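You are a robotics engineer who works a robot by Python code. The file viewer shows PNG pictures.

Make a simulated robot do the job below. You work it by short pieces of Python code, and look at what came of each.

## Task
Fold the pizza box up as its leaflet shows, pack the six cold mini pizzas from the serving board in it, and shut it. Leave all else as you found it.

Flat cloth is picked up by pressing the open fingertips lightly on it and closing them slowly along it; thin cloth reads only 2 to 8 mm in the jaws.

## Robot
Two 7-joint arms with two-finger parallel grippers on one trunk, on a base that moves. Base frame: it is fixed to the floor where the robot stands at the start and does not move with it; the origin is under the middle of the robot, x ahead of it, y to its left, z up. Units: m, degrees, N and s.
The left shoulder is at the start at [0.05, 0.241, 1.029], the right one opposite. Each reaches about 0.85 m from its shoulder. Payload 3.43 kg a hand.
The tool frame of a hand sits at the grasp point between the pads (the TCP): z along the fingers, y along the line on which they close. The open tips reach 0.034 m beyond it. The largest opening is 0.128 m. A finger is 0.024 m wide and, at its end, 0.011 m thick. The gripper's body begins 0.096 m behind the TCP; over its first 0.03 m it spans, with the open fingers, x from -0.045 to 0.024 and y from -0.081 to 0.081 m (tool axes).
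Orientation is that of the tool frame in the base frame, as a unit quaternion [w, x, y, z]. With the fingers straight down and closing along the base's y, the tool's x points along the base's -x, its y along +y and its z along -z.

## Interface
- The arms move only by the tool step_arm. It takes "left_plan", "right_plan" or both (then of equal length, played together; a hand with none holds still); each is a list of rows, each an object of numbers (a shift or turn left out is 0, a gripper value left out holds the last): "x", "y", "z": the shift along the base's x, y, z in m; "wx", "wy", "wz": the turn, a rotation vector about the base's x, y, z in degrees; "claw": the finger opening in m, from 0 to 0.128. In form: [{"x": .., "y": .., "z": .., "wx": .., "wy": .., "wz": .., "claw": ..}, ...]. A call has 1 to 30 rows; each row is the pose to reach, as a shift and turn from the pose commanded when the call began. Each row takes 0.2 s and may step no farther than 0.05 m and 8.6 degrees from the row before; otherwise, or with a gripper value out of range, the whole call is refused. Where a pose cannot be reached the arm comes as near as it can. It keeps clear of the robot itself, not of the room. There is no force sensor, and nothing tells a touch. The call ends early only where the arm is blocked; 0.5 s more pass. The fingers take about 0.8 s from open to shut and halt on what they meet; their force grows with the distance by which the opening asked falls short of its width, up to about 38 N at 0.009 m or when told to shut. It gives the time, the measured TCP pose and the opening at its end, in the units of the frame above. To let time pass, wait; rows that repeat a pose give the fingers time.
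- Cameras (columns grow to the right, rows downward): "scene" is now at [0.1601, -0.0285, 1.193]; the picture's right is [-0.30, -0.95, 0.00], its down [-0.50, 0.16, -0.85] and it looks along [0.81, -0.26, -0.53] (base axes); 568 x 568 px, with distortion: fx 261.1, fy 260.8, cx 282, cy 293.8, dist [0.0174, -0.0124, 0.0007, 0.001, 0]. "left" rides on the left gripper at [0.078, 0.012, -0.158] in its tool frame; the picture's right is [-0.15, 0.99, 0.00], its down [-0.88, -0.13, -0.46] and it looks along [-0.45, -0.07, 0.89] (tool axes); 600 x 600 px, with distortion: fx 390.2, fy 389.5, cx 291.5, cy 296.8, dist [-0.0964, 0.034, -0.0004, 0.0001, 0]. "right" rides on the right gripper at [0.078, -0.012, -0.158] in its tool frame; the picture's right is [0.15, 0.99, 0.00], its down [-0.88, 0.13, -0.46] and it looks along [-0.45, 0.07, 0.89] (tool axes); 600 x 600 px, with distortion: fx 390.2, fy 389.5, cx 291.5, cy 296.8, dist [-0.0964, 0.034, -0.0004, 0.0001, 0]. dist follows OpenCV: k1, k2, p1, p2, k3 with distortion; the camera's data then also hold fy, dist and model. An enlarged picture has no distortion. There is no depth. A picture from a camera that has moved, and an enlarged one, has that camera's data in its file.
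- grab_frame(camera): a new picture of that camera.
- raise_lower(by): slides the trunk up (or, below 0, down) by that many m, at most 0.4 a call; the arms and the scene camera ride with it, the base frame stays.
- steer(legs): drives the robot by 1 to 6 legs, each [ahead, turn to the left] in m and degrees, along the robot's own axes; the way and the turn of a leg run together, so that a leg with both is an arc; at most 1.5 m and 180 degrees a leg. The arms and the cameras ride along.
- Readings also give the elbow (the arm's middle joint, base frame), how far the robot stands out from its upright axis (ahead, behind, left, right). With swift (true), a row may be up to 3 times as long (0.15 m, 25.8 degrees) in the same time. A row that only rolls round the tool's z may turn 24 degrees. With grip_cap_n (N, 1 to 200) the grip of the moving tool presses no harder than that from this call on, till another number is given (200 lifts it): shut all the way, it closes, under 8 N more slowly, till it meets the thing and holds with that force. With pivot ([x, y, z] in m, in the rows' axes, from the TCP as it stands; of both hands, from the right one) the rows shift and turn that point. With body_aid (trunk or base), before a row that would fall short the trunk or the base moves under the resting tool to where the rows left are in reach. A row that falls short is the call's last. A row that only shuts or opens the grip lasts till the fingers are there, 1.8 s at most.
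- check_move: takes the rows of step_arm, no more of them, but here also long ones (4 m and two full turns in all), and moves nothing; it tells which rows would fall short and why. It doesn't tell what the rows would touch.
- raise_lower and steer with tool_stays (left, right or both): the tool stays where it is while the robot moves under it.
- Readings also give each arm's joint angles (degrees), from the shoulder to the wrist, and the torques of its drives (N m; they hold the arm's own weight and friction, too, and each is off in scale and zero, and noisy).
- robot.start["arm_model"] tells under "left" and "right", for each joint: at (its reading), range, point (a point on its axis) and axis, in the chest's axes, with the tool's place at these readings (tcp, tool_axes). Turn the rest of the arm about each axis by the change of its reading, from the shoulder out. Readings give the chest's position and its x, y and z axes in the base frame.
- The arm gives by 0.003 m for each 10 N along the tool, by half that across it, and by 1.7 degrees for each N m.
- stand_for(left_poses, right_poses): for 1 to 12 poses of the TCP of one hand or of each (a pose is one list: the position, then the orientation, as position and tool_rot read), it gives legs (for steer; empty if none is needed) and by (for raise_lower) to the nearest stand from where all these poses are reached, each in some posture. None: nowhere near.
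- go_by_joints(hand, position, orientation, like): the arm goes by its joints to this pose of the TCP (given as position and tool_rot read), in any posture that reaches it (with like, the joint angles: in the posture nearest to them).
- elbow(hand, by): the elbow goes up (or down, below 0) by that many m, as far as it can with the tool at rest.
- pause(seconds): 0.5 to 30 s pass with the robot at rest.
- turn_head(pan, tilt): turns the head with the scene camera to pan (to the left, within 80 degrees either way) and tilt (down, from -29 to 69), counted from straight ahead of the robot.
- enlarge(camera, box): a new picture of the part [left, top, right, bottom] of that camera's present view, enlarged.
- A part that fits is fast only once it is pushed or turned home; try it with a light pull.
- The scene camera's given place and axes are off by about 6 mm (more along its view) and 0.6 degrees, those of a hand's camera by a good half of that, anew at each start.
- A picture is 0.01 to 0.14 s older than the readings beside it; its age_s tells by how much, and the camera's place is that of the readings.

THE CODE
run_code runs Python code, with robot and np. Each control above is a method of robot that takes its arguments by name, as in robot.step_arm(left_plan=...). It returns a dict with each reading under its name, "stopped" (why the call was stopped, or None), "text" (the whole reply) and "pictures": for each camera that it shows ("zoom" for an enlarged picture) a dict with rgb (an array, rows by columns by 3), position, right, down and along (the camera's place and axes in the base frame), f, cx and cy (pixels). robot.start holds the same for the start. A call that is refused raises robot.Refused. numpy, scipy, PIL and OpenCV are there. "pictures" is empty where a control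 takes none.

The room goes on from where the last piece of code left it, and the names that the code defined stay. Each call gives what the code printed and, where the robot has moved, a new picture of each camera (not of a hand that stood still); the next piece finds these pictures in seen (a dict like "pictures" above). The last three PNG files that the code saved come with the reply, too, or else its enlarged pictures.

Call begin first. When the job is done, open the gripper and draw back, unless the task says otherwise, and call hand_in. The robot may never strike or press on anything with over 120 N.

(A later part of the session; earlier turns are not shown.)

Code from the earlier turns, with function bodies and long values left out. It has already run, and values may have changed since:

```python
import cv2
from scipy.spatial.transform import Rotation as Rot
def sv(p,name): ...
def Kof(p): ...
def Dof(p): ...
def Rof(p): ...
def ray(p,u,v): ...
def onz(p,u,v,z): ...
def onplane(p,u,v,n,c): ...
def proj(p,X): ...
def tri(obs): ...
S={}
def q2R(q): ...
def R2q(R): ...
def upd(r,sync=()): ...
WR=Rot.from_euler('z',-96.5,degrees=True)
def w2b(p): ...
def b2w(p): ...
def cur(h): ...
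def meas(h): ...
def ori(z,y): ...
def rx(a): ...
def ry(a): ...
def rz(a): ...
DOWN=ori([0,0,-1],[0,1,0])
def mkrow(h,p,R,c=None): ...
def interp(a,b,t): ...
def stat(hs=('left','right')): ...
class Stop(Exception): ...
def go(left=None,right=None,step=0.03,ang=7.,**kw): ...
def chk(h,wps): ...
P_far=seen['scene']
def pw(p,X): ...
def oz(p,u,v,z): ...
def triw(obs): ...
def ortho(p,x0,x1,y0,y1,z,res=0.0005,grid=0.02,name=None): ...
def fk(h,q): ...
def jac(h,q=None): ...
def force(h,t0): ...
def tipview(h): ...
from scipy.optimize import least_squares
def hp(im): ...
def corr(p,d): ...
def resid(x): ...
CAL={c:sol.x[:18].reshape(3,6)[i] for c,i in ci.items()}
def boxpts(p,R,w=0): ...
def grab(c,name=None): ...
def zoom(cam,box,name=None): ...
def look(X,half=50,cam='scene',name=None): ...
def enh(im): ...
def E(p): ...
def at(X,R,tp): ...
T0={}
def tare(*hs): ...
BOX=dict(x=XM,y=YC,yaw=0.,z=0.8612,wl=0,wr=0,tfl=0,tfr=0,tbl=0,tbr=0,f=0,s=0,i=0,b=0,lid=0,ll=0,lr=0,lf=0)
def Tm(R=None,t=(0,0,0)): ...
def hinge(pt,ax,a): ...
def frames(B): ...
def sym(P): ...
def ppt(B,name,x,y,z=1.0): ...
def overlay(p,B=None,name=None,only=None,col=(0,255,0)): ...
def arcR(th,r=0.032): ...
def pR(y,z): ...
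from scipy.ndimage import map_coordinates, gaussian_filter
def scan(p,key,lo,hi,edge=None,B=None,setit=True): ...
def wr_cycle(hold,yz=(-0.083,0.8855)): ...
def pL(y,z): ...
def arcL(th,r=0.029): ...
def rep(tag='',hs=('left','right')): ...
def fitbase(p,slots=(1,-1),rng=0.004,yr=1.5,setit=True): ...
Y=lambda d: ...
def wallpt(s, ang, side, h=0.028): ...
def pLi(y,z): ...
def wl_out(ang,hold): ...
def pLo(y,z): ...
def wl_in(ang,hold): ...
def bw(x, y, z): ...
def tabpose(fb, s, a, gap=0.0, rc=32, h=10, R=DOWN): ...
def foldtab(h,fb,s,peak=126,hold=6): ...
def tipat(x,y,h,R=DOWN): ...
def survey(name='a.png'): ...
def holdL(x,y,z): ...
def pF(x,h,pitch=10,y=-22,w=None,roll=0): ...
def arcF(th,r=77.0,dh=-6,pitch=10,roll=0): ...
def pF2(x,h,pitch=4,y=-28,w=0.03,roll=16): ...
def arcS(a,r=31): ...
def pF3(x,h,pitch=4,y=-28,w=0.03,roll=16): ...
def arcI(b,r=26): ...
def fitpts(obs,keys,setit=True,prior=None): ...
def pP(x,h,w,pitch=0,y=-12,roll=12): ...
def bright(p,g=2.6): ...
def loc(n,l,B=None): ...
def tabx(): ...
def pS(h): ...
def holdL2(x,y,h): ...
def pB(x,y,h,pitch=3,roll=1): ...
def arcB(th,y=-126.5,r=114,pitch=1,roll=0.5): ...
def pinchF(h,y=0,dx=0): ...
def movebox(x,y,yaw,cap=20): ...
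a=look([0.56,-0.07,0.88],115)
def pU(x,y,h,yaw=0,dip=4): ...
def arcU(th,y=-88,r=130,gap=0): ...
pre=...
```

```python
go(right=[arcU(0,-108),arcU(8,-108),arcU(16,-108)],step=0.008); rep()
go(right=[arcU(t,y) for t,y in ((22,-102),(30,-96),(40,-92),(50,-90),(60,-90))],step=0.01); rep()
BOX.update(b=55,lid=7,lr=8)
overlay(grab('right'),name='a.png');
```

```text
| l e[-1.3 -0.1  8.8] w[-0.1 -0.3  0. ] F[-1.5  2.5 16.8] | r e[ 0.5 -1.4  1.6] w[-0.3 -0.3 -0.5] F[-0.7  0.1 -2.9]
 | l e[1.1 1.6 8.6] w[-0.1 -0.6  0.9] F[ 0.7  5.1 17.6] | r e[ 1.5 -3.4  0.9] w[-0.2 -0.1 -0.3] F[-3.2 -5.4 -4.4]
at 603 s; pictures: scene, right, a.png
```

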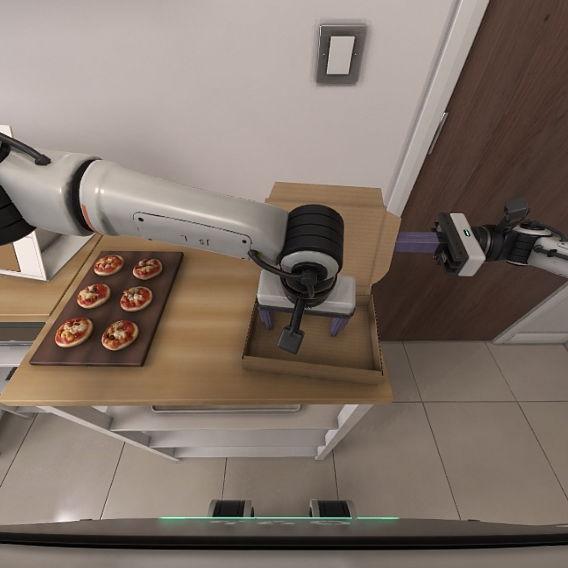

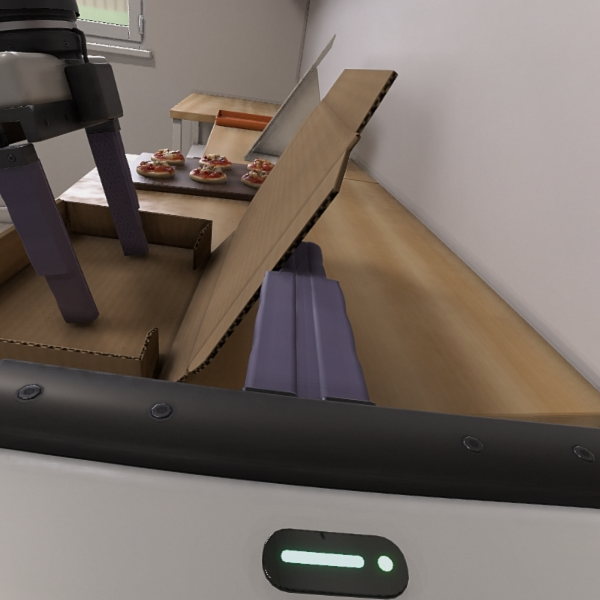

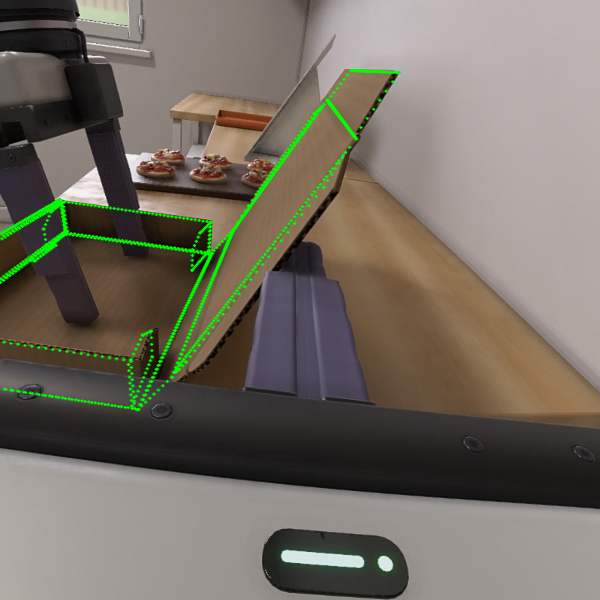

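```python
go(right=arcU(60,-104),step=0.004); rep()
for t in (70,80,88,94,99):
    go(right=arcU(t,-103),step=0.008); rep(t)
BOX.update(b=91,lid=10,lr=0)
overlay(grab('right'),name='a.png');
```

```text
| l e[0.9 1.1 8.5] w[-0.1 -0.5  0.6] F[ 0.3  2.3 17. ] | r e[ 2.1 -0.5  1. ] w[-0.2 -0.1 -0.2] F[-2.2 -1.1 -0.3]
70 | l e[0.9 1.1 8.5] w[-0.1 -0.5  0.4] F[ 0.2  2.8 16.9] | r e[ 3.  -1.2  0.3] w[-0.3 -0.2 -0.8] F[-0.3 -2.2 -1.9]
80 | l e[0.9 1.  8.5] w[-0.1 -0.5  0.4] F[-0.   3.1 17.6] | r e[ 1.7 -1.9  0.7] w[-0.2  0.2 -0.6] F[-0.8 -3.1 -1. ]
88 | l e[0.9 1.  8.5] w[-0.1 -0.5  0.4] F[-0.1  2.9 17.6] | r e[ 2.1 -0.7  1.9] w[-0.3  0.1 -0.4] F[-0.7 -2.6 -0.3]
94 | l e[1.2 1.  8.6] w[-0.1 -0.5  0.4] F[ 0.1  2.5 16.8] | r e[ 1.5 -0.8  1. ] w[-0.3  0.1 -0.7] F[ 1.  -2.1 -0.3]
99 | l e[1.1 1.  8.6] w[-0.1 -0.5  0.4] F[-0.1  1.4 16.7] | r e[ 1.6 -2.4  1.7] w[-0.2 -0.1 -0.2] F[-0.3 -3.5  2. ]
at 609 s; pictures: scene, right, a.png
```

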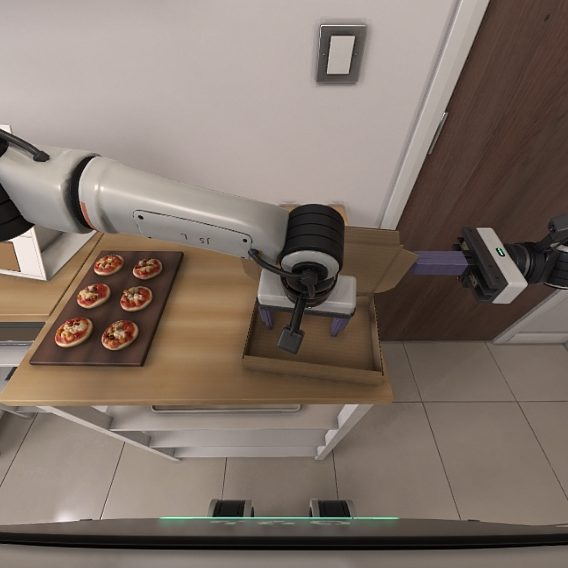

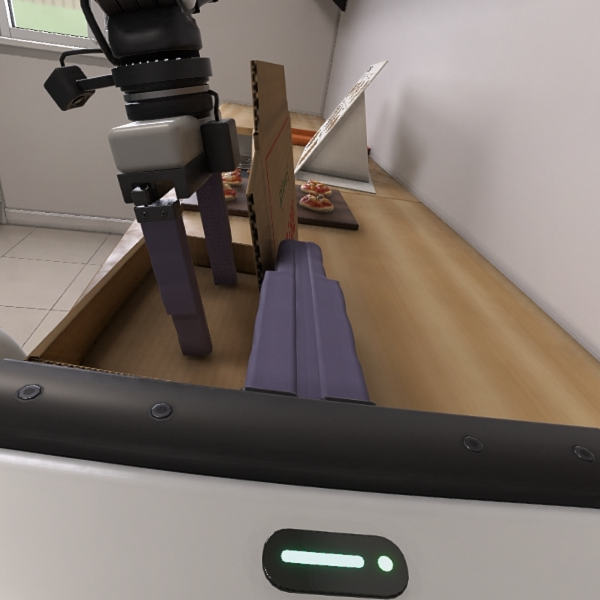

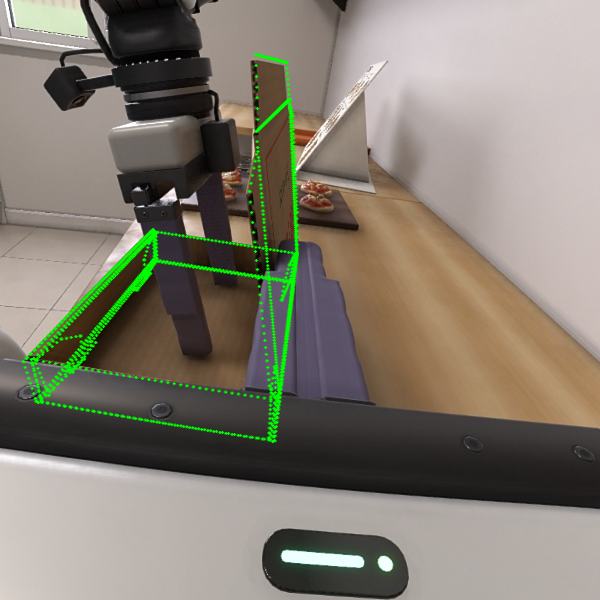

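```python
go(right=arcU(102,-103),step=0.008); upd(robot.pause(seconds=8))
a=look(bw(84,-110,30),25); sv(a,'b.png')
go(right=[arcU(t,-103) for t in (95,85,75,65,58)],step=0.01)
go(right=arcU(58,-170),step=0.02)
rv=grab('right'); BOX.update(b=72,lid=2); overlay(rv,name='a.png');
```

```text
at 622 s; pictures: scene, right, b.png, a.png
```

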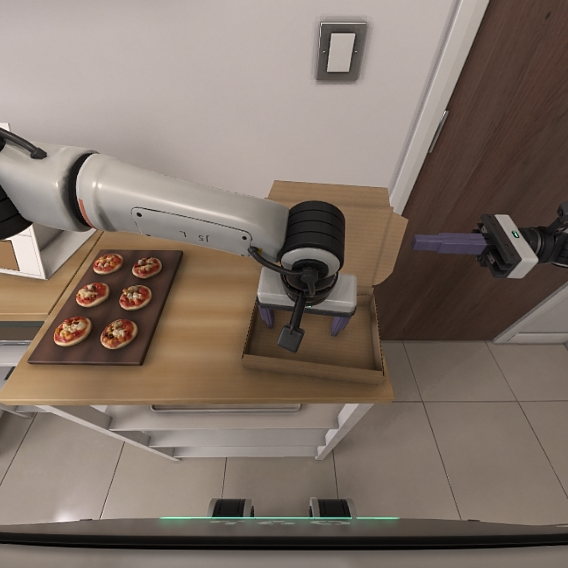

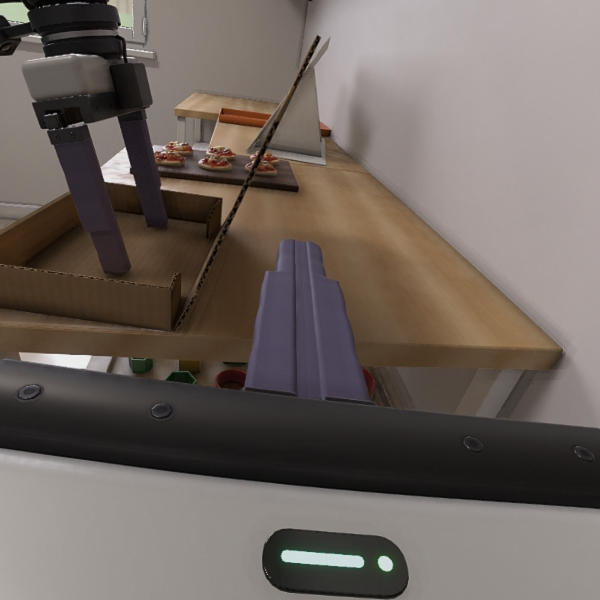

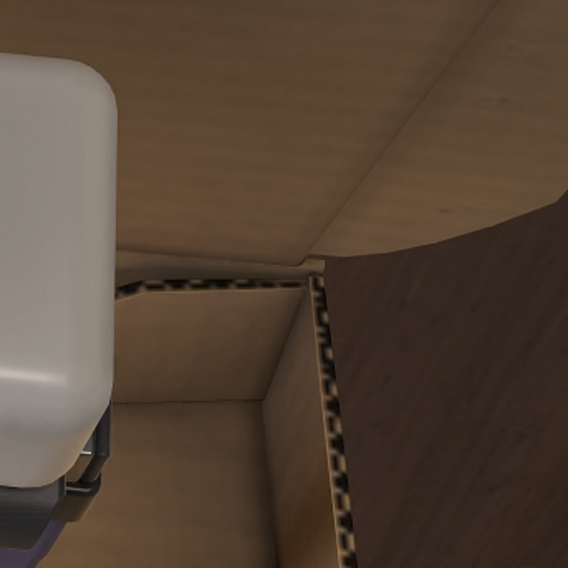

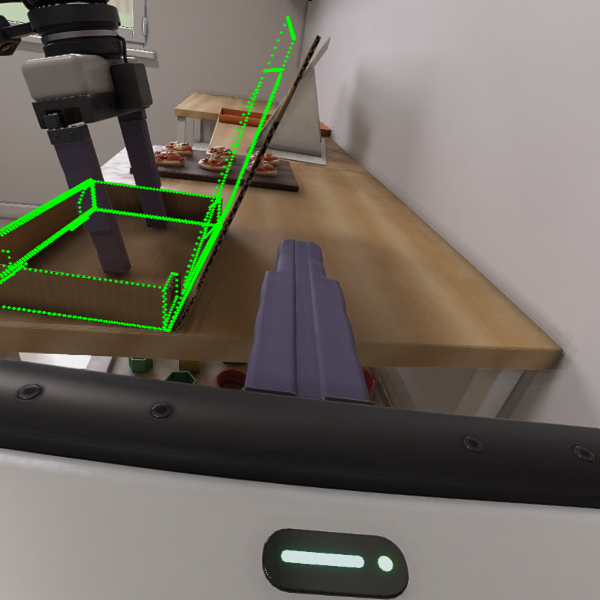

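```python
go(left=holdL2(0,20,8),step=0.004); go(left=holdL2(-15,20,70),step=0.015)
go(left=([0.42,0.19,1.0],rx(-10)*rz(45)*DOWN,0.035))
a=look(bw(0,0,20),95,name='a.png'); rv=grab('right','b.png')
```

```text
at 627 s; pictures: scene, left, a.png, b.png
```

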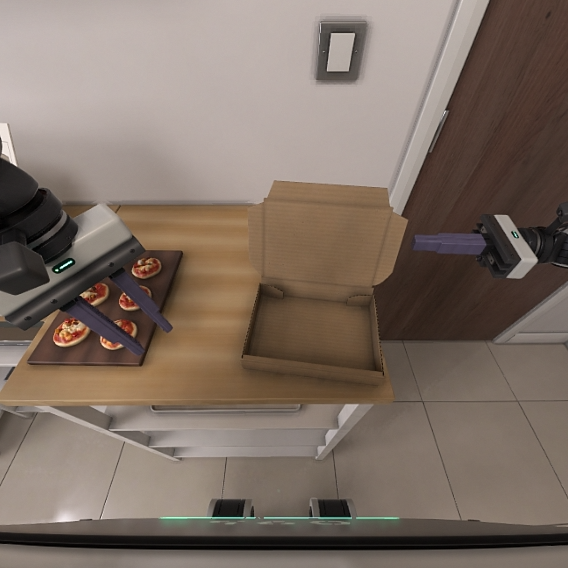

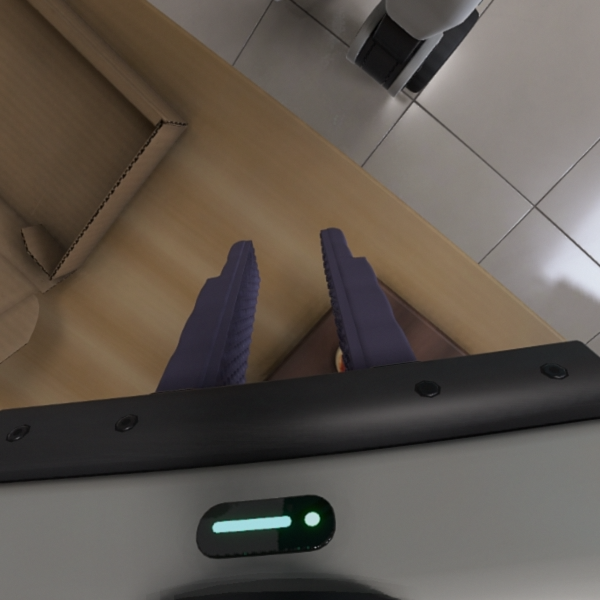

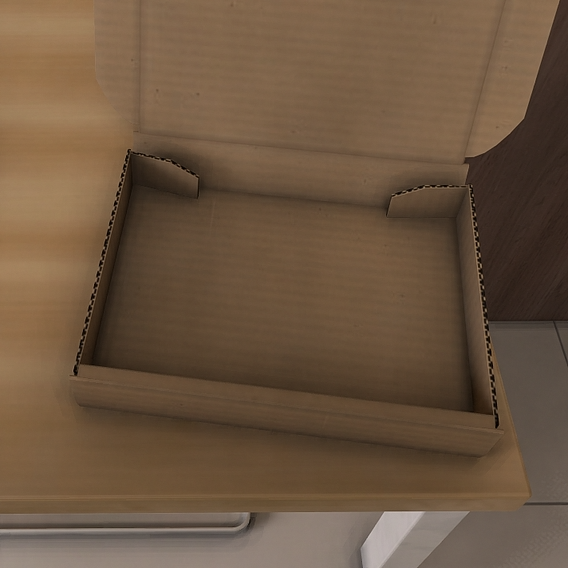

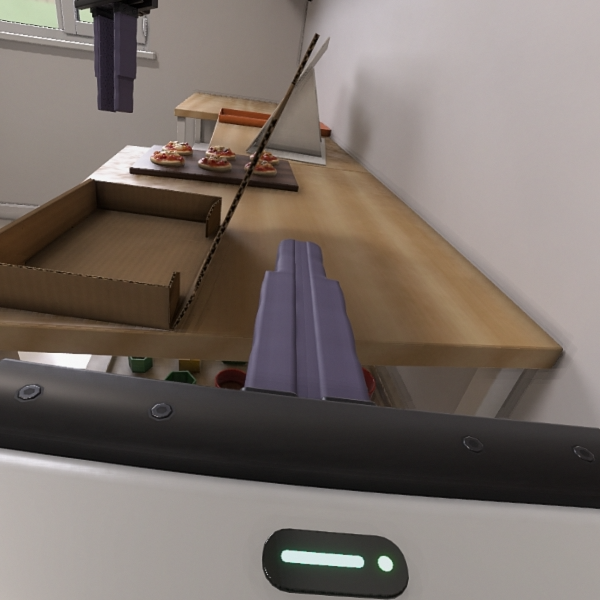

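```python
BOX.update(b=67,lid=0,lr=0)
fitpts([(a,'f',(-122.25,115,0),(70,377)),(a,'f',(-84.5,114,-1),(80,405)),(a,'f',(-122.25,-115,0),(503,430)),(a,'f',(-84.5,-114,-1),(483,457)),
 (a,'wl',(80.75,151.4,0),(130,150)),(a,'wr',(80.75,-151.4,0),(470,185)),(a,'wl',(-80.75,151.4,0),(75,374)),(a,'wr',(-80.75,-151.4,0),(497,427)),
 (rv,'lf',(311,-92.7,0),(317,34)),(rv,'wr',(80.75,-151.4,0),(169,288)),(rv,'wr',(80.75,-114,-1),(169,328))],['x','y','yaw','wl','wr','b','f'])
go(right=arcU(58,-230),step=0.02)
go(left=pinchF(80)+(0.035,),ang=8); go(left=pinchF(50),step=0.015)
movebox(0.49,0.02,0)
go(left=([0.42,0.21,1.02],rx(-10)*rz(45)*DOWN))
a=look(bw(30,0,60),125); overlay(a,name='a.png');
```

```text
{'x': 0.4858, 'y': -0.0578, 'yaw': -7.4, 'wl': 92.3, 'wr': 92.0, 'b': 69.2, 'f': 89.3} res mm [-0.3  0.2 -0.5  0.9  0.5 -0.3 -1.1 -0.7 -0.7  0.4 -0.5 -1.3  0.7 -0.7
  0.3 -2.3  0.6 -0.9 -2.3 -0.3 -2.1  1.5]
0.0085 | l e[-0.1 -0.2  0.1] w[ 0.1 -0.2 -0.1] F[-0.1  0.1  0.1]
0.0085 | l e[-1.7 -0.9  0.2] w[ 0.2 -0.1 -0.2] F[-0.6 -0.   2.1]
at 640 s; pictures: scene, right, left, a.png
```

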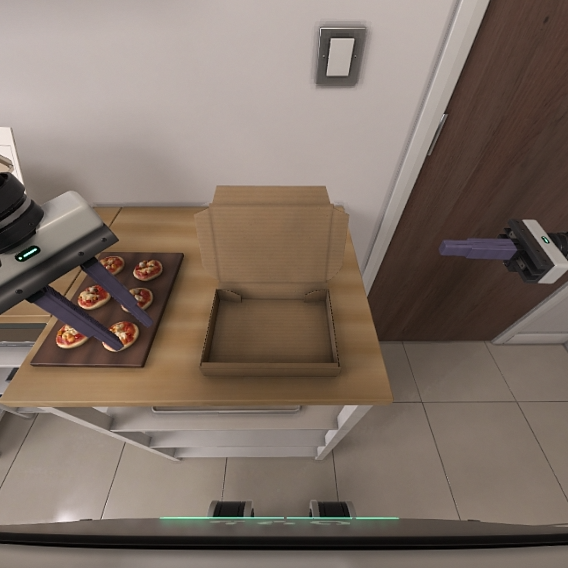

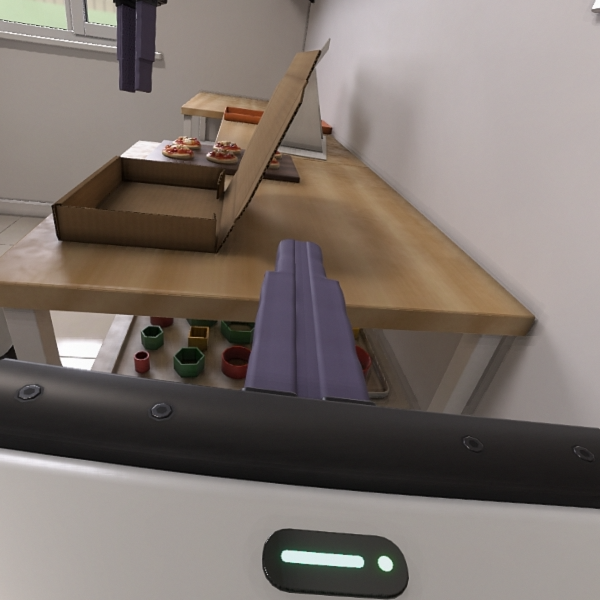

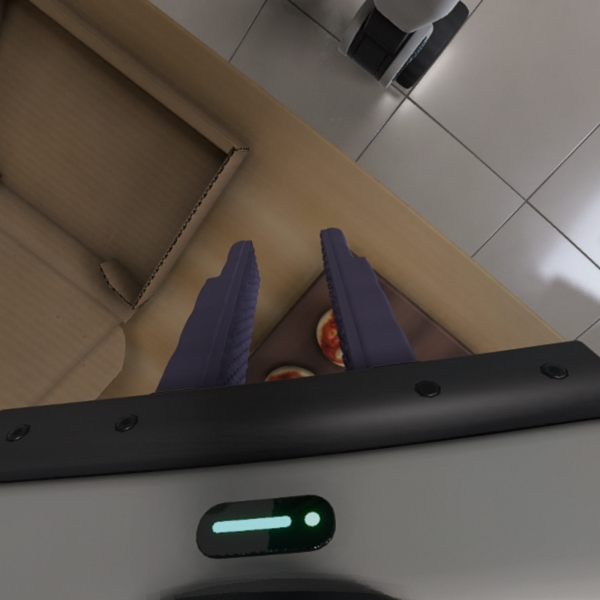

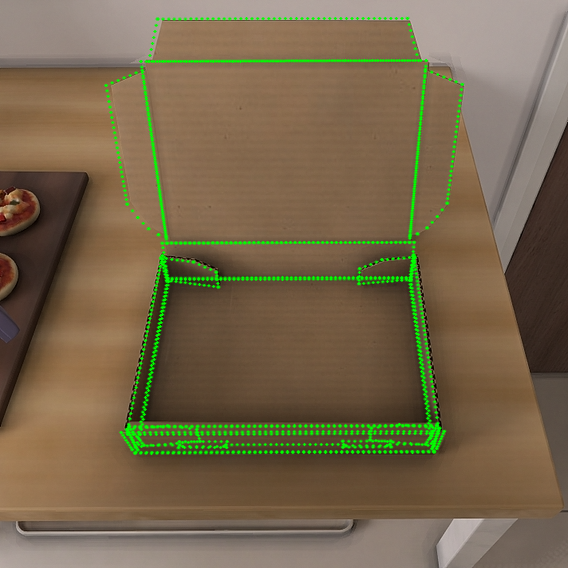

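```python
def edgefit(segs,keys,rng=(4,2.0),show=True):
    # segs: (pic, panel, a, b, kind) ; kind 'd' dark line, 'e' step edge ; search range in mm
    G={}
    for p,*_ in segs:
        if id(p) not in G: G[id(p)]=gaussian_filter(np.log(cv2.cvtColor(p['rgb'],cv2.COLOR_RGB2GRAY).astype(float)+8),0.9)
    B=dict(BOX); sc=np.array([0.001 if k in 'xyz' else 1. for k in keys]); x0=np.array([B.get(k,0.) for k in keys],float); d=np.zeros(len(keys))
    def setB(d):
        for k,v in zip(keys,x0+d*sc): B[k]=float(v)
        return frames(B)
    def P(F,p,n,pts): return pw(p,(F[n]@np.c_[pts,np.ones(len(pts))].T).T[:,:3]/1000)
    for R in rng:
        F=setB(d); ob=[]
        for p,n,a,b,kind in segs:
            a=np.array(a,float);b=np.array(b,float); m=max(1,int(np.linalg.norm(a-b)/30))
            for i in range(m):
                pts=np.linspace(a+(b-a)*i/m,a+(b-a)*(i+1)/m,24); uv=P(F,p,n,pts)
                if uv.min()<3 or uv.max()>p['rgb'].shape[0]-4: continue
                t=uv[-1]-uv[0]; nn=np.array([-t[1],t[0]])/np.linalg.norm(t)
                X=(F[n]@np.r_[pts[12],1])[:3]/1000; ppm=p['f']/np.linalg.norm(w2b(X)-p['position'])/1000
                o=np.arange(-(R+2.5)*ppm,(R+2.5)*ppm,0.25); q=uv[None]+o[:,None,None]*nn
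                pr=map_coordinates(G[id(p)],[q[...,1],q[...,0]],order=1,mode='nearest').mean(1)
                if kind=='d':
                    k=max(2,int(1.8*ppm*4)); s=gaussian_filter(pr,max(1,ppm*1.6)); s=(np.roll(s,k)+np.roll(s,-k))/2-s
                else: s=np.abs(np.gradient(gaussian_filter(pr,2)))
                s[np.abs(o)>R*ppm]=-1; j=s.argmax()
                ob.append((p,n,pts[12:13],uv[12]+o[j]*nn,nn/ppm))
        def f(d):
            F=setB(d); return np.r_[[(P(F,p,n,pt)[0]-tg)@nn for p,n,pt,tg,nn in ob],d*0.02]
        s=least_squares(f,d,loss='soft_l1',f_scale=0.4); d=s.x
    setB(d); BOX.update(B); r=s.fun[:-len(keys)]
    if show: print({k:round(B[k],4 if k in 'xyz' else 1) for k in keys},'n',len(r),'med/max mm',round(np.median(abs(r)),2),round(abs(r).max(),1))
def S_walls(p): return [(p,'wl',(-70,151.4,0),(70,151.4,0),'d'),(p,'wr',(-70,-151.4,0),(70,-151.4,0),'d')]
def S_front(p): return [(p,'f',(-84.0,-108,-1),(-84.0,108,-1),'e'),(p,'f',(-92,115,-1),(-120,115,-1),'e'),(p,'f',(-92,-115,-1),(-120,-115,-1),'e')]
def S_lidtop(p): return [(p,'lf',(311,-88,0),(311,88,0),'d')]
a=look(bw(-10,0,20),90); b=look(bw(140,0,180),85); rv=look(bw(20,-113,40),170,'right')
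BOX.update(y=0.018,x=0.489)
edgefit(S_walls(a)+S_front(a)+S_lidtop(b)+[(b,'ll',(165,139.4,0),(258,139.4,0),'e'),(b,'lr',(165,-139.4,0),(258,-139.4,0),'e'),(rv,'wr',(-75,-113.7,-1),(75,-113.7,-1),'e'),(rv,'wr',(-70,-151.4,0),(70,-151.4,0),'d')],['x','y','yaw','wl','wr','b'])
sv(np.hstack([overlay(a),overlay(b)]),'a.png'); overlay(rv,name='b.png');
```

```text
{'x': 0.49, 'y': 0.019, 'yaw': -0.5, 'wl': 90.8, 'wr': 91.7, 'b': 69.2} n 37 med/max mm 0.18 2.0
at 640 s; pictures: a.png, b.png
```

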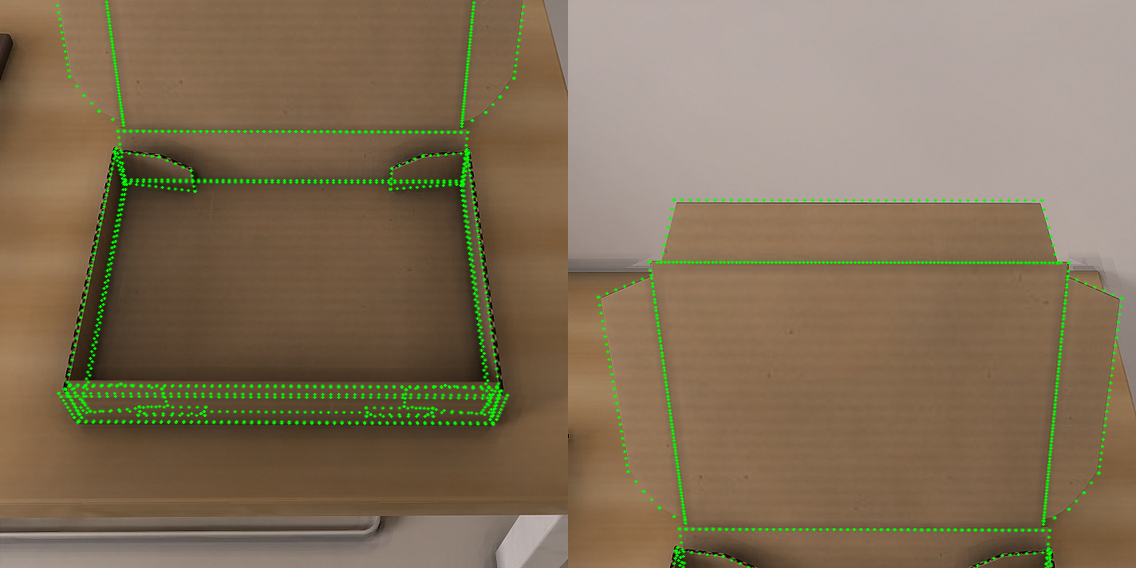

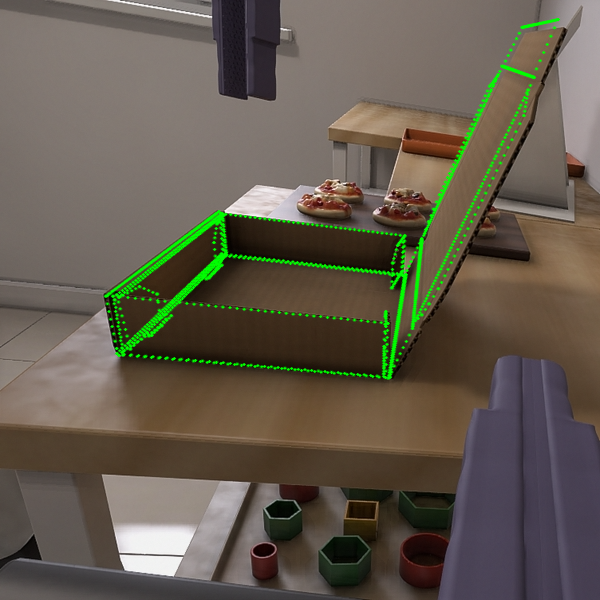

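```python
BOX['b']=67.3
pf=corr(P_far,CAL['scene'])
nW=WR.apply([1,0,0])
for uv in ((297,100),(338,52),(280,55)): print(b2w(onplane(pf,*uv,nW,w2b([0.925,0,0]))))
for xx in (0.65,0.72): print('front corner if',xx,b2w(onplane(pf,331,38,nW,w2b([xx,0,0]))))
def MR(M): return Rot.from_matrix(M[:3,:3])
def sideflap(s,b,a,xl=232,d=24,n=0,lid=0):
    k='ll' if s>0 else 'lr'; B=dict(BOX); B.update({'b':b,'lid':lid,k:a}); F=frames(B)[k]
    R=MR(F)*ori([-1,0,0],[0,0,s]); X=(F@np.array([xl,s*(109.5+d),n,1]))[:3]/1000
    return (at(X,R,[0,0,0.034]),R)
print(np.round(sideflap(-1,80,0)[1].as_matrix(),2))
PARK_R=([0.55,-0.30,1.15],rz(-90)*DOWN)
print(chk('right',[([0.60,-0.30,1.05],rx(40)*rz(-90)*DOWN),PARK_R,sideflap(-1,80,0,320,n=-37),sideflap(-1,80,0,232,n=-37),sideflap(-1,80,0)]+[sideflap(-1,80,a) for a in (30,60,90,110)]+[sideflap(-1,80,90,330)]))
```

```text
[0.925  0.254  1.3711]
[0.925  0.1332 1.4848]
[0.925  0.3117 1.485 ]
front corner if 0.65 [0.65   0.1229 1.4682]
front corner if 0.72 [0.72   0.1316 1.4805]
[[ 0.01  0.98 -0.17]
 [ 1.   -0.01  0.  ]
 [-0.   -0.17 -0.98]]
every row is in reach
at 640 s; pictures: scene
```

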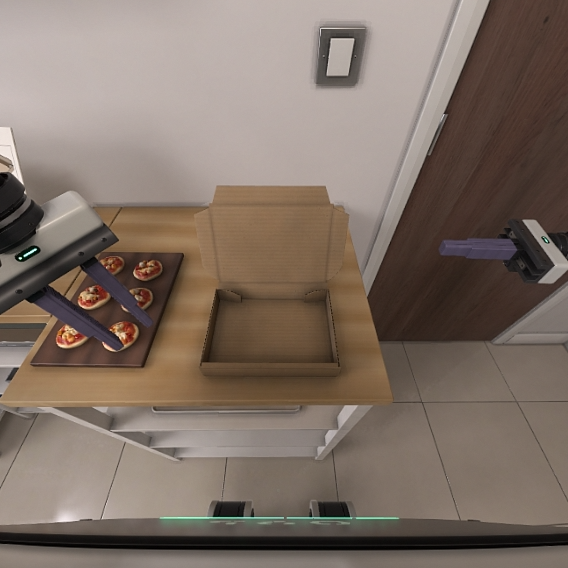

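```python
RH2=rz(BOX['yaw'])*ry(-13)*DOWN
go(left=holdL2(-5,20,80)+(0.11,),ang=8); go(left=holdL2(-5,20,8),step=0.015); tare('left'); go(left=holdL2(-5,20,-8),step=0.004)
go(right=[([0.60,-0.28,1.05],rx(40)*rz(-90)*DOWN,0.055),sideflap(-1,80,0,d=75,n=-38)],ang=7)
go(right=sideflap(-1,80,0,d=24,n=-38),step=0.012); tare('right'); stat(['right'])
go(right=sideflap(-1,80,0),step=0.008); go(right=(None,None,0.0)); rep(S['right_width'])
BOX.update(b=80)
overlay(look(bw(110,-100,160),70),name='a.png');
```

```text
right p [ 0.6426 -0.1191  1.0346] err mm [ 0.9 -3.3  0.5] rot err [-0.  -0.1 -0. ] z [-0.17  0.   -0.99] y [ 0.99 -0.01 -0.17] w 0.0546 q [109.6, 8.8, -116.2, 47.7, -54.9, 95.4, -55.6]
0.002 | l e[0.3 2.  9.7] w[-0.1 -0.4  0.1] F[-2.3  4.4 18.3] | r e[ 1.  -1.8  1.3] w[-0.1 -0.7 -0.1] F[ 1.4 -1.1  0.6]
at 651 s; pictures: scene, right, left, a.png
```

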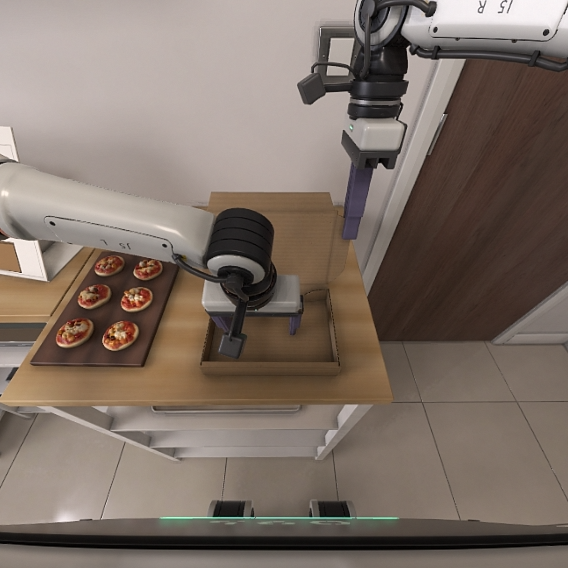

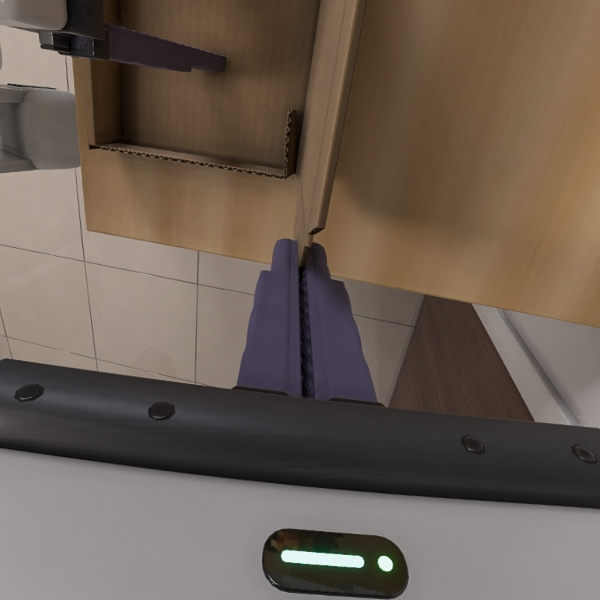

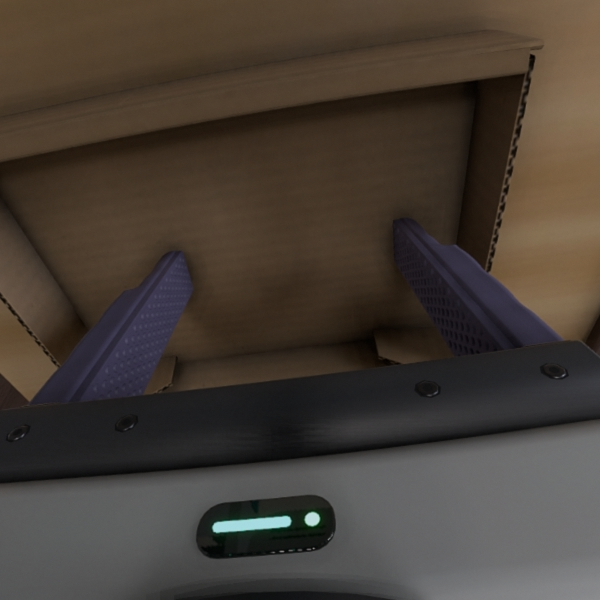

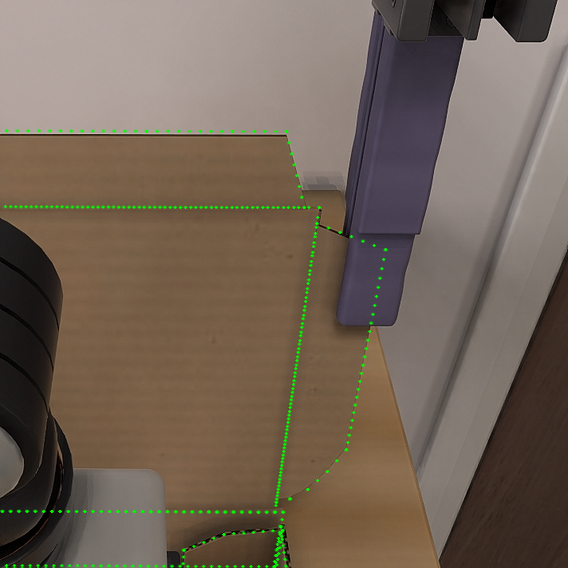

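```python
for a0 in (20,40,60,80,95,108):
    a_prev=BOX['lr'] if a0>20 else 0
    go(right=[sideflap(-1,80,t) for t in np.linspace(a_prev,a0,5)[1:]],ang=5); BOX['lr']=a0; rep((a0,S['right_width']),['right'])
    if np.linalg.norm(force('right',T0['right']))>18: break
p=look(bw(100,-100,150),70); print(scan(p,'lr',70,130,setit=False)); overlay(p,name='a.png');
```

```text
(20, 0.002) | r e[ 2.2 -1.4  0.7] w[ 0.1 -0.5  0.4] F[-0.4 -2.1  0.8]
(40, 0.002) | r e[1.6 0.5 1.1] w[-0.1 -0.6  0.3] F[-0.2 -1.   0.3]
(60, 0.002) | r e[ 2.1 -1.1  1.6] w[-0.1 -0.2  0.3] F[-1.  -1.2  1.5]
(80, 0.002) | r e[ 0.7 -1.9  1.4] w[-0.1 -0.3  0.2] F[-1.8  0.1  1.1]
(95, 0.002) | r e[ 0.7 -0.5  1.4] w[-0.  -0.3  0.1] F[-1.6  2.2  3.1]
(108, 0.002) | r e[1.8 0.3 2.1] w[0.1 0.  0.3] F[-1.   1.8  2.4]
(106.0, -21.3)
at 659 s; pictures: scene, right, a.png
```

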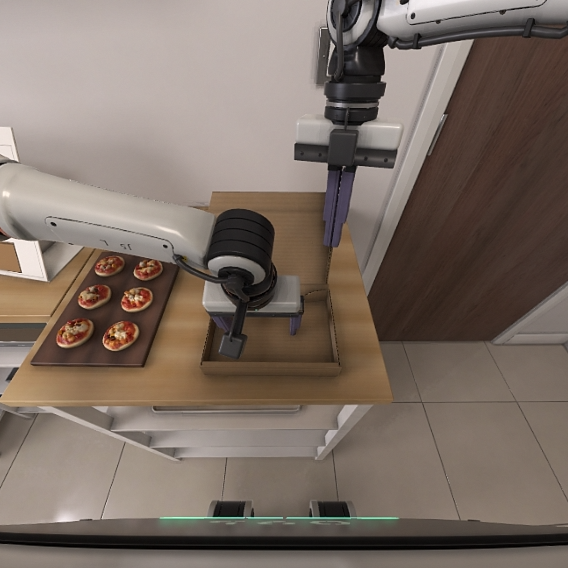

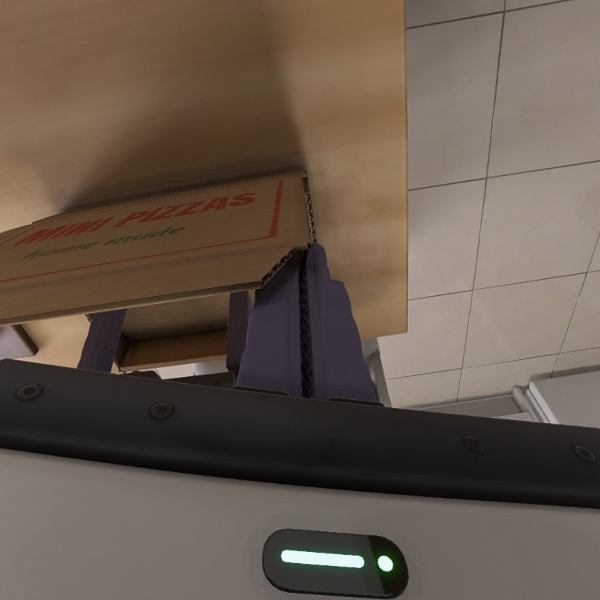

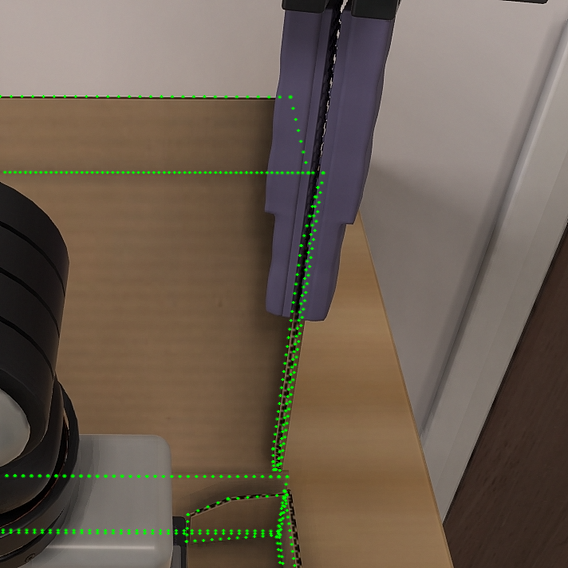

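```python
upd(robot.pause(seconds=7))
go(right=[sideflap(-1,80,t) for t in (100,94,88)],ang=5); go(right=(None,None,0.02))
go(right=sideflap(-1,80,88,xl=290),step=0.015)
go(right=([0.60,-0.25,1.12],rz(-150)*DOWN))
BOX.update(b=68,lr=85)
p=look(bw(130,-100,150),70); edgefit([(p,'lf',(311,-88,0),(311,0,0),'d'),(p,'lid',(280.75,-108,1),(280.75,-40,1),'e')],['b']); print(scan(p,'lr',60,110)); overlay(p,name='a.png');
```

```text
{'b': 71.5} n 4 med/max mm 0.47 2.0
(81.0, -40.5)
at 672 s; pictures: scene, right, a.png
```

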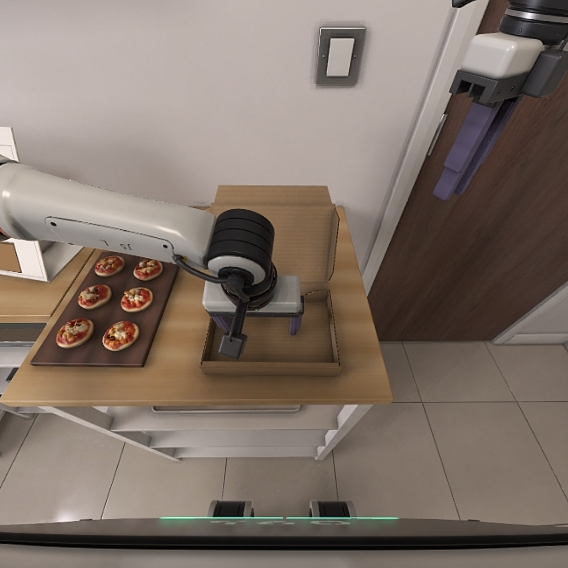

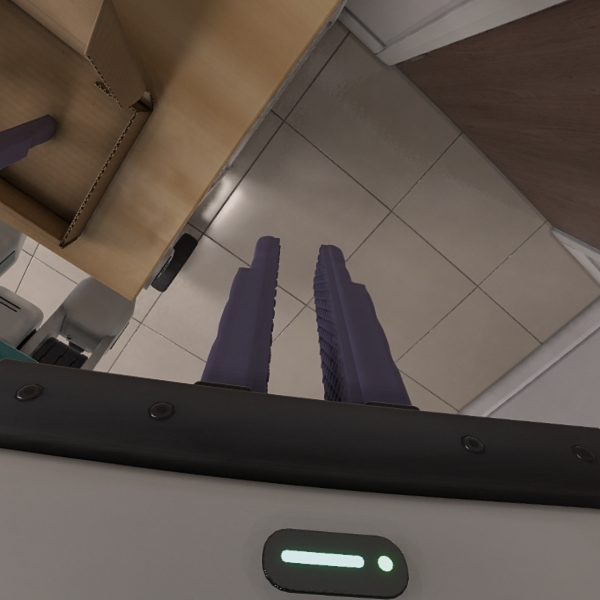

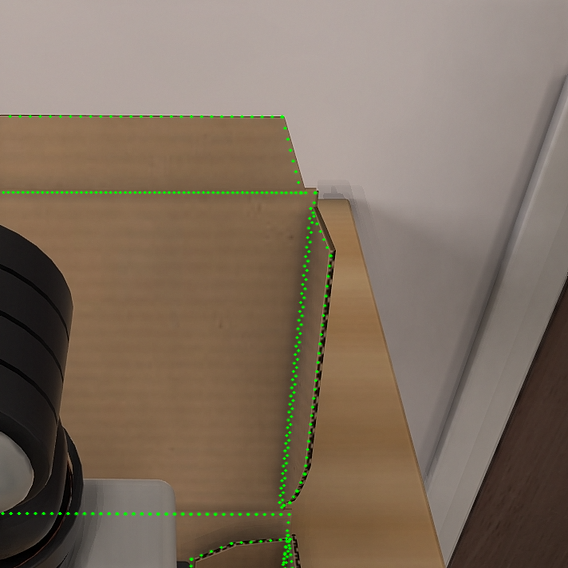

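```python
go(left=holdL2(-5,20,8),step=0.004); go(left=holdL2(-20,20,75),step=0.015)
go(left=([0.45,0.27,1.08],rz(45)*DOWN,0.055),right=([0.48,-0.22,1.05],rz(-60)*DOWN),ang=8)
BOX['b']=69
a=look(bw(-10,0,20),90); b=look(bw(140,0,180),85)
edgefit(S_walls(a)+S_front(a)+[(b,'ll',(165,139.4,0),(258,139.4,0),'e')],['x','y','yaw'])
go(right=holdL2(-15,-20,80)+(0.11,),ang=8); go(right=holdL2(-5,-20,8),step=0.015); tare('right'); go(right=holdL2(-5,-20,-9),step=0.004)
print(chk('left',[sideflap(1,80,0,d=75,n=-36),sideflap(1,80,0)]+[sideflap(1,80,a) for a in (30,60,90,112)]+[sideflap(1,80,90,290)]))
go(left=sideflap(1,80,0,d=75,n=-36),ang=7); stat(); rep(hs=['right'])
overlay(grab('left'),name='a.png');
```

```text
{'x': 0.4899, 'y': 0.0177, 'yaw': -1.0} n 20 med/max mm 0.13 0.4
every row is in reach
left p [0.6431 0.2007 1.0333] err mm [-0.9  1.2 -1.1] rot err [ 0.2 -0.1  0. ] z [-0.17  0.01 -0.99] y [-0.98  0.02  0.17] w 0.0552 q [103.2, 21.3, -99.5, 52.8, -72.5, 102.5, -59.4]
right p [ 0.4877 -0.0041  0.899 ] err mm [ 0.1 -1.9 11.2] rot err [-0.1 -0.4 -0.2] z [ 0.23 -0.01 -0.97] y [ 0.01  1.   -0.  ] w 0.1104 q [106.2, 10.0, -115.0, 108.7, -95.2, 66.0, -80.2]
 | r e[ 0.1 -1.9 11.2] w[-0.1 -0.4 -0.2] F[-3.8 -3.6 18.1]
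at 685 s; pictures: scene, right, left, a.png
```

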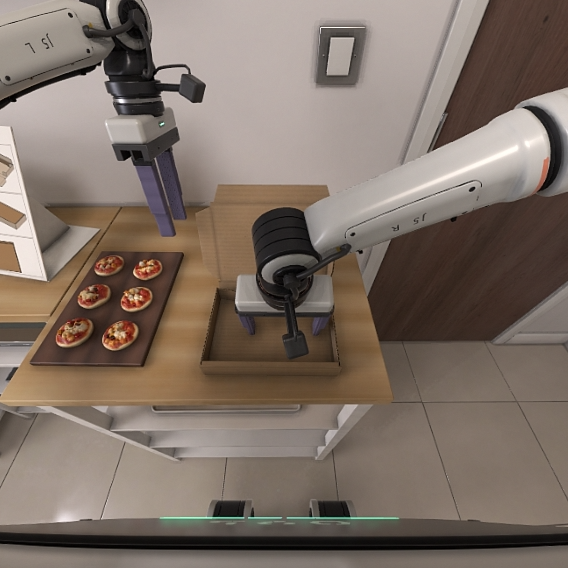

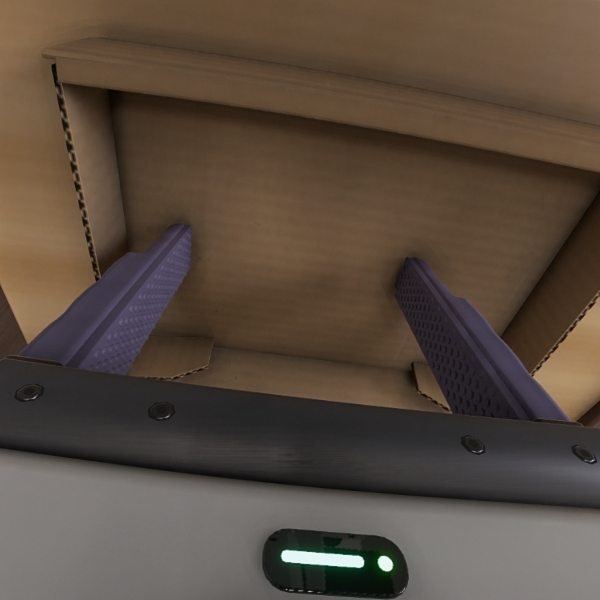

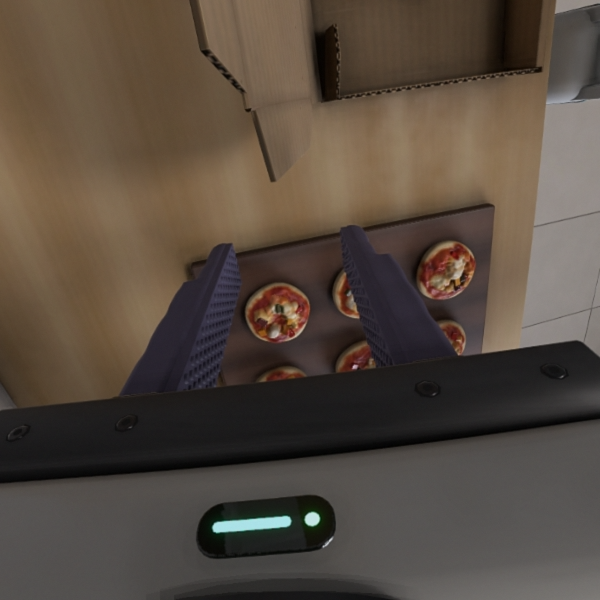

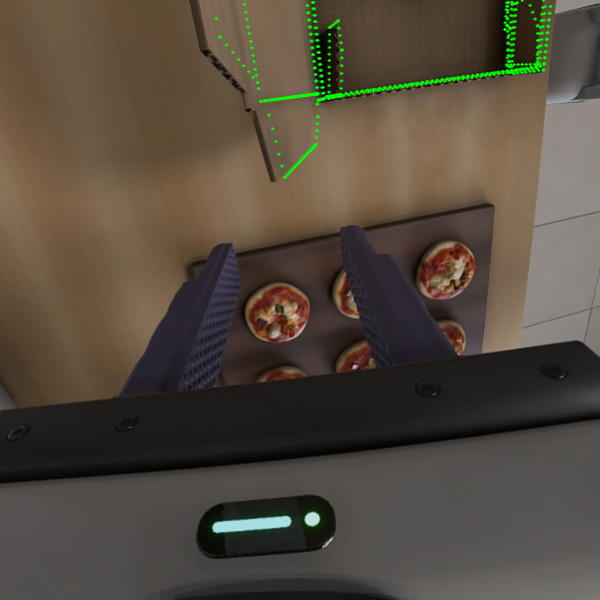

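```python
go(left=sideflap(1,80,0,d=24,n=-37),step=0.012); tare('left')
go(left=sideflap(1,80,0),step=0.008); go(left=(None,None,0.0)); rep(S['left_width'])
a_prev=0
for a0 in (20,40,60,80,95,110):
    go(left=[sideflap(1,80,t) for t in np.linspace(a_prev,a0,5)[1:]],ang=5); a_prev=a0; rep((a0,S['left_width']),['left'])
    if np.linalg.norm(force('left',T0['left']))>18: raise Stop('force')
BOX.update(b=80,ll=110)
p=look(bw(100,100,150),70); print(scan(p,'ll',70,130,setit=False))
upd(robot.pause(seconds=7))
go(left=[sideflap(1,80,t) for t in (100,94,88)],ang=5); go(left=(None,None,0.02))
go(left=sideflap(1,80,88,xl=285),step=0.015)
go(left=([0.55,0.26,1.08],rz(130)*DOWN))
BOX.update(b=68,ll=85)
p=look(bw(130,100,150),70); print(scan(p,'ll',60,110)); overlay(p,name='a.png');
```

```text
0.0017 | l e[1.  1.6 0.1] w[ 0.1 -0.5  0. ] F[ 2.5 -0.1  0.1] | r e[ 0.2 -1.8 11.2] w[-0.1 -0.4 -0.2] F[-4.3 -4.  18.2]
(20, 0.0017) | l e[ 1.6  2.4 -0.2] w[ 0.  -0.5 -0.2] F[ 1.3  2.5 -0.3]
(40, 0.0017) | l e[0.6 2.  1.2] w[-0.1 -0.6 -0.2] F[2.  0.8 2.3]
(60, 0.0017) | l e[ 1.2  2.  -0.7] w[-0.1 -0.2 -0.2] F[2.2 1.1 2.2]
(80, 0.0017) | l e[2.  2.3 0.3] w[-0.1 -0.3 -0.2] F[1.7 0.4 1.7]
(95, 0.0017) | l e[ 0.5  2.2 -1.5] w[-0.1 -0.2 -0.1] F[1.  3.5 2.5]
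(110, 0.0017) | l e[0.5 1.2 0.7] w[-0.1 -0.3 -0. ] F[1.2 2.6 2. ]
(108.5, -27.9)
(84.5, -29.3)
at 709 s; pictures: scene, left, a.png
```

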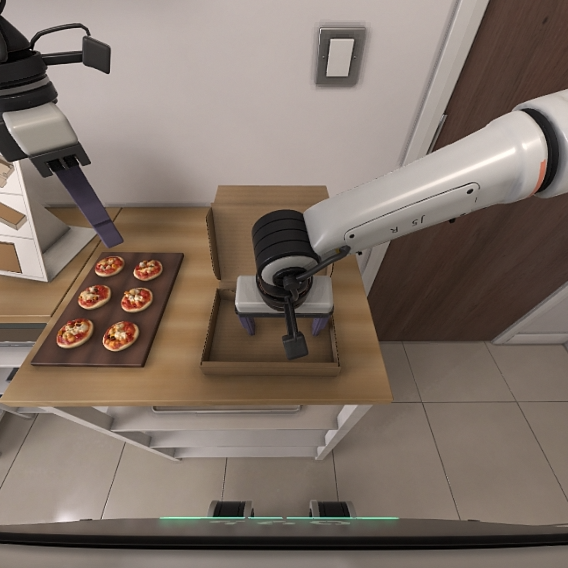

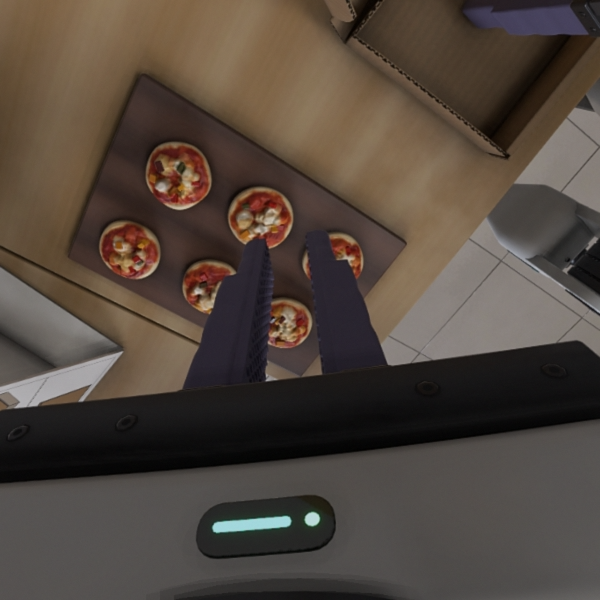

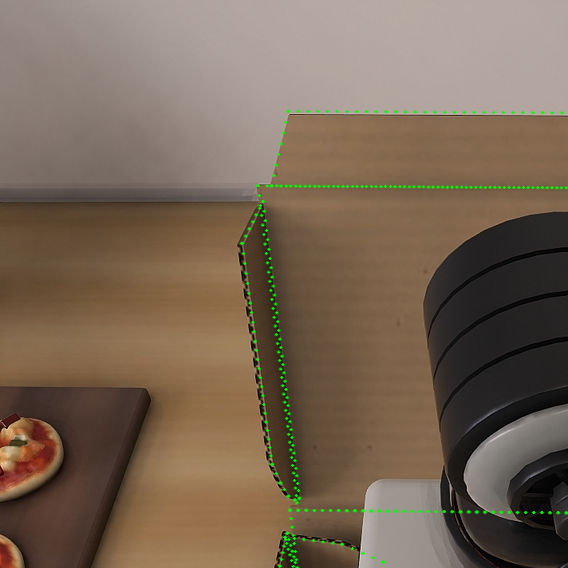

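```python
def frontflap(s,b,a,d=18,y=45,n=0,g=30,back=0,lid=0):
    B=dict(BOX); B.update({'b':b,'lid':lid,'lf':a}); F=frames(B)['lf']; g=np.radians(g)
    z=np.array([-np.sin(g),-s*np.cos(g),0]); R=MR(F)*ori(z,[0,0,s]); X=(F@np.r_[np.array([280.75+d,s*y,n])-back*z,1])[:3]/1000
    return (at(X,R,[0,0,0.034]),R)
path=[([0.56,0.24,1.12],rx(-30)*rz(90)*DOWN),frontflap(1,78,0,d=55,n=-40),frontflap(1,78,0,n=-40),frontflap(1,78,0)]+[frontflap(1,78,a) for a in (20,40,60,80,104)]+[frontflap(1,78,85,back=70)]
print(chk('left',path))
```

```text
every row is in reach
at 709 s; pictures: scene
```

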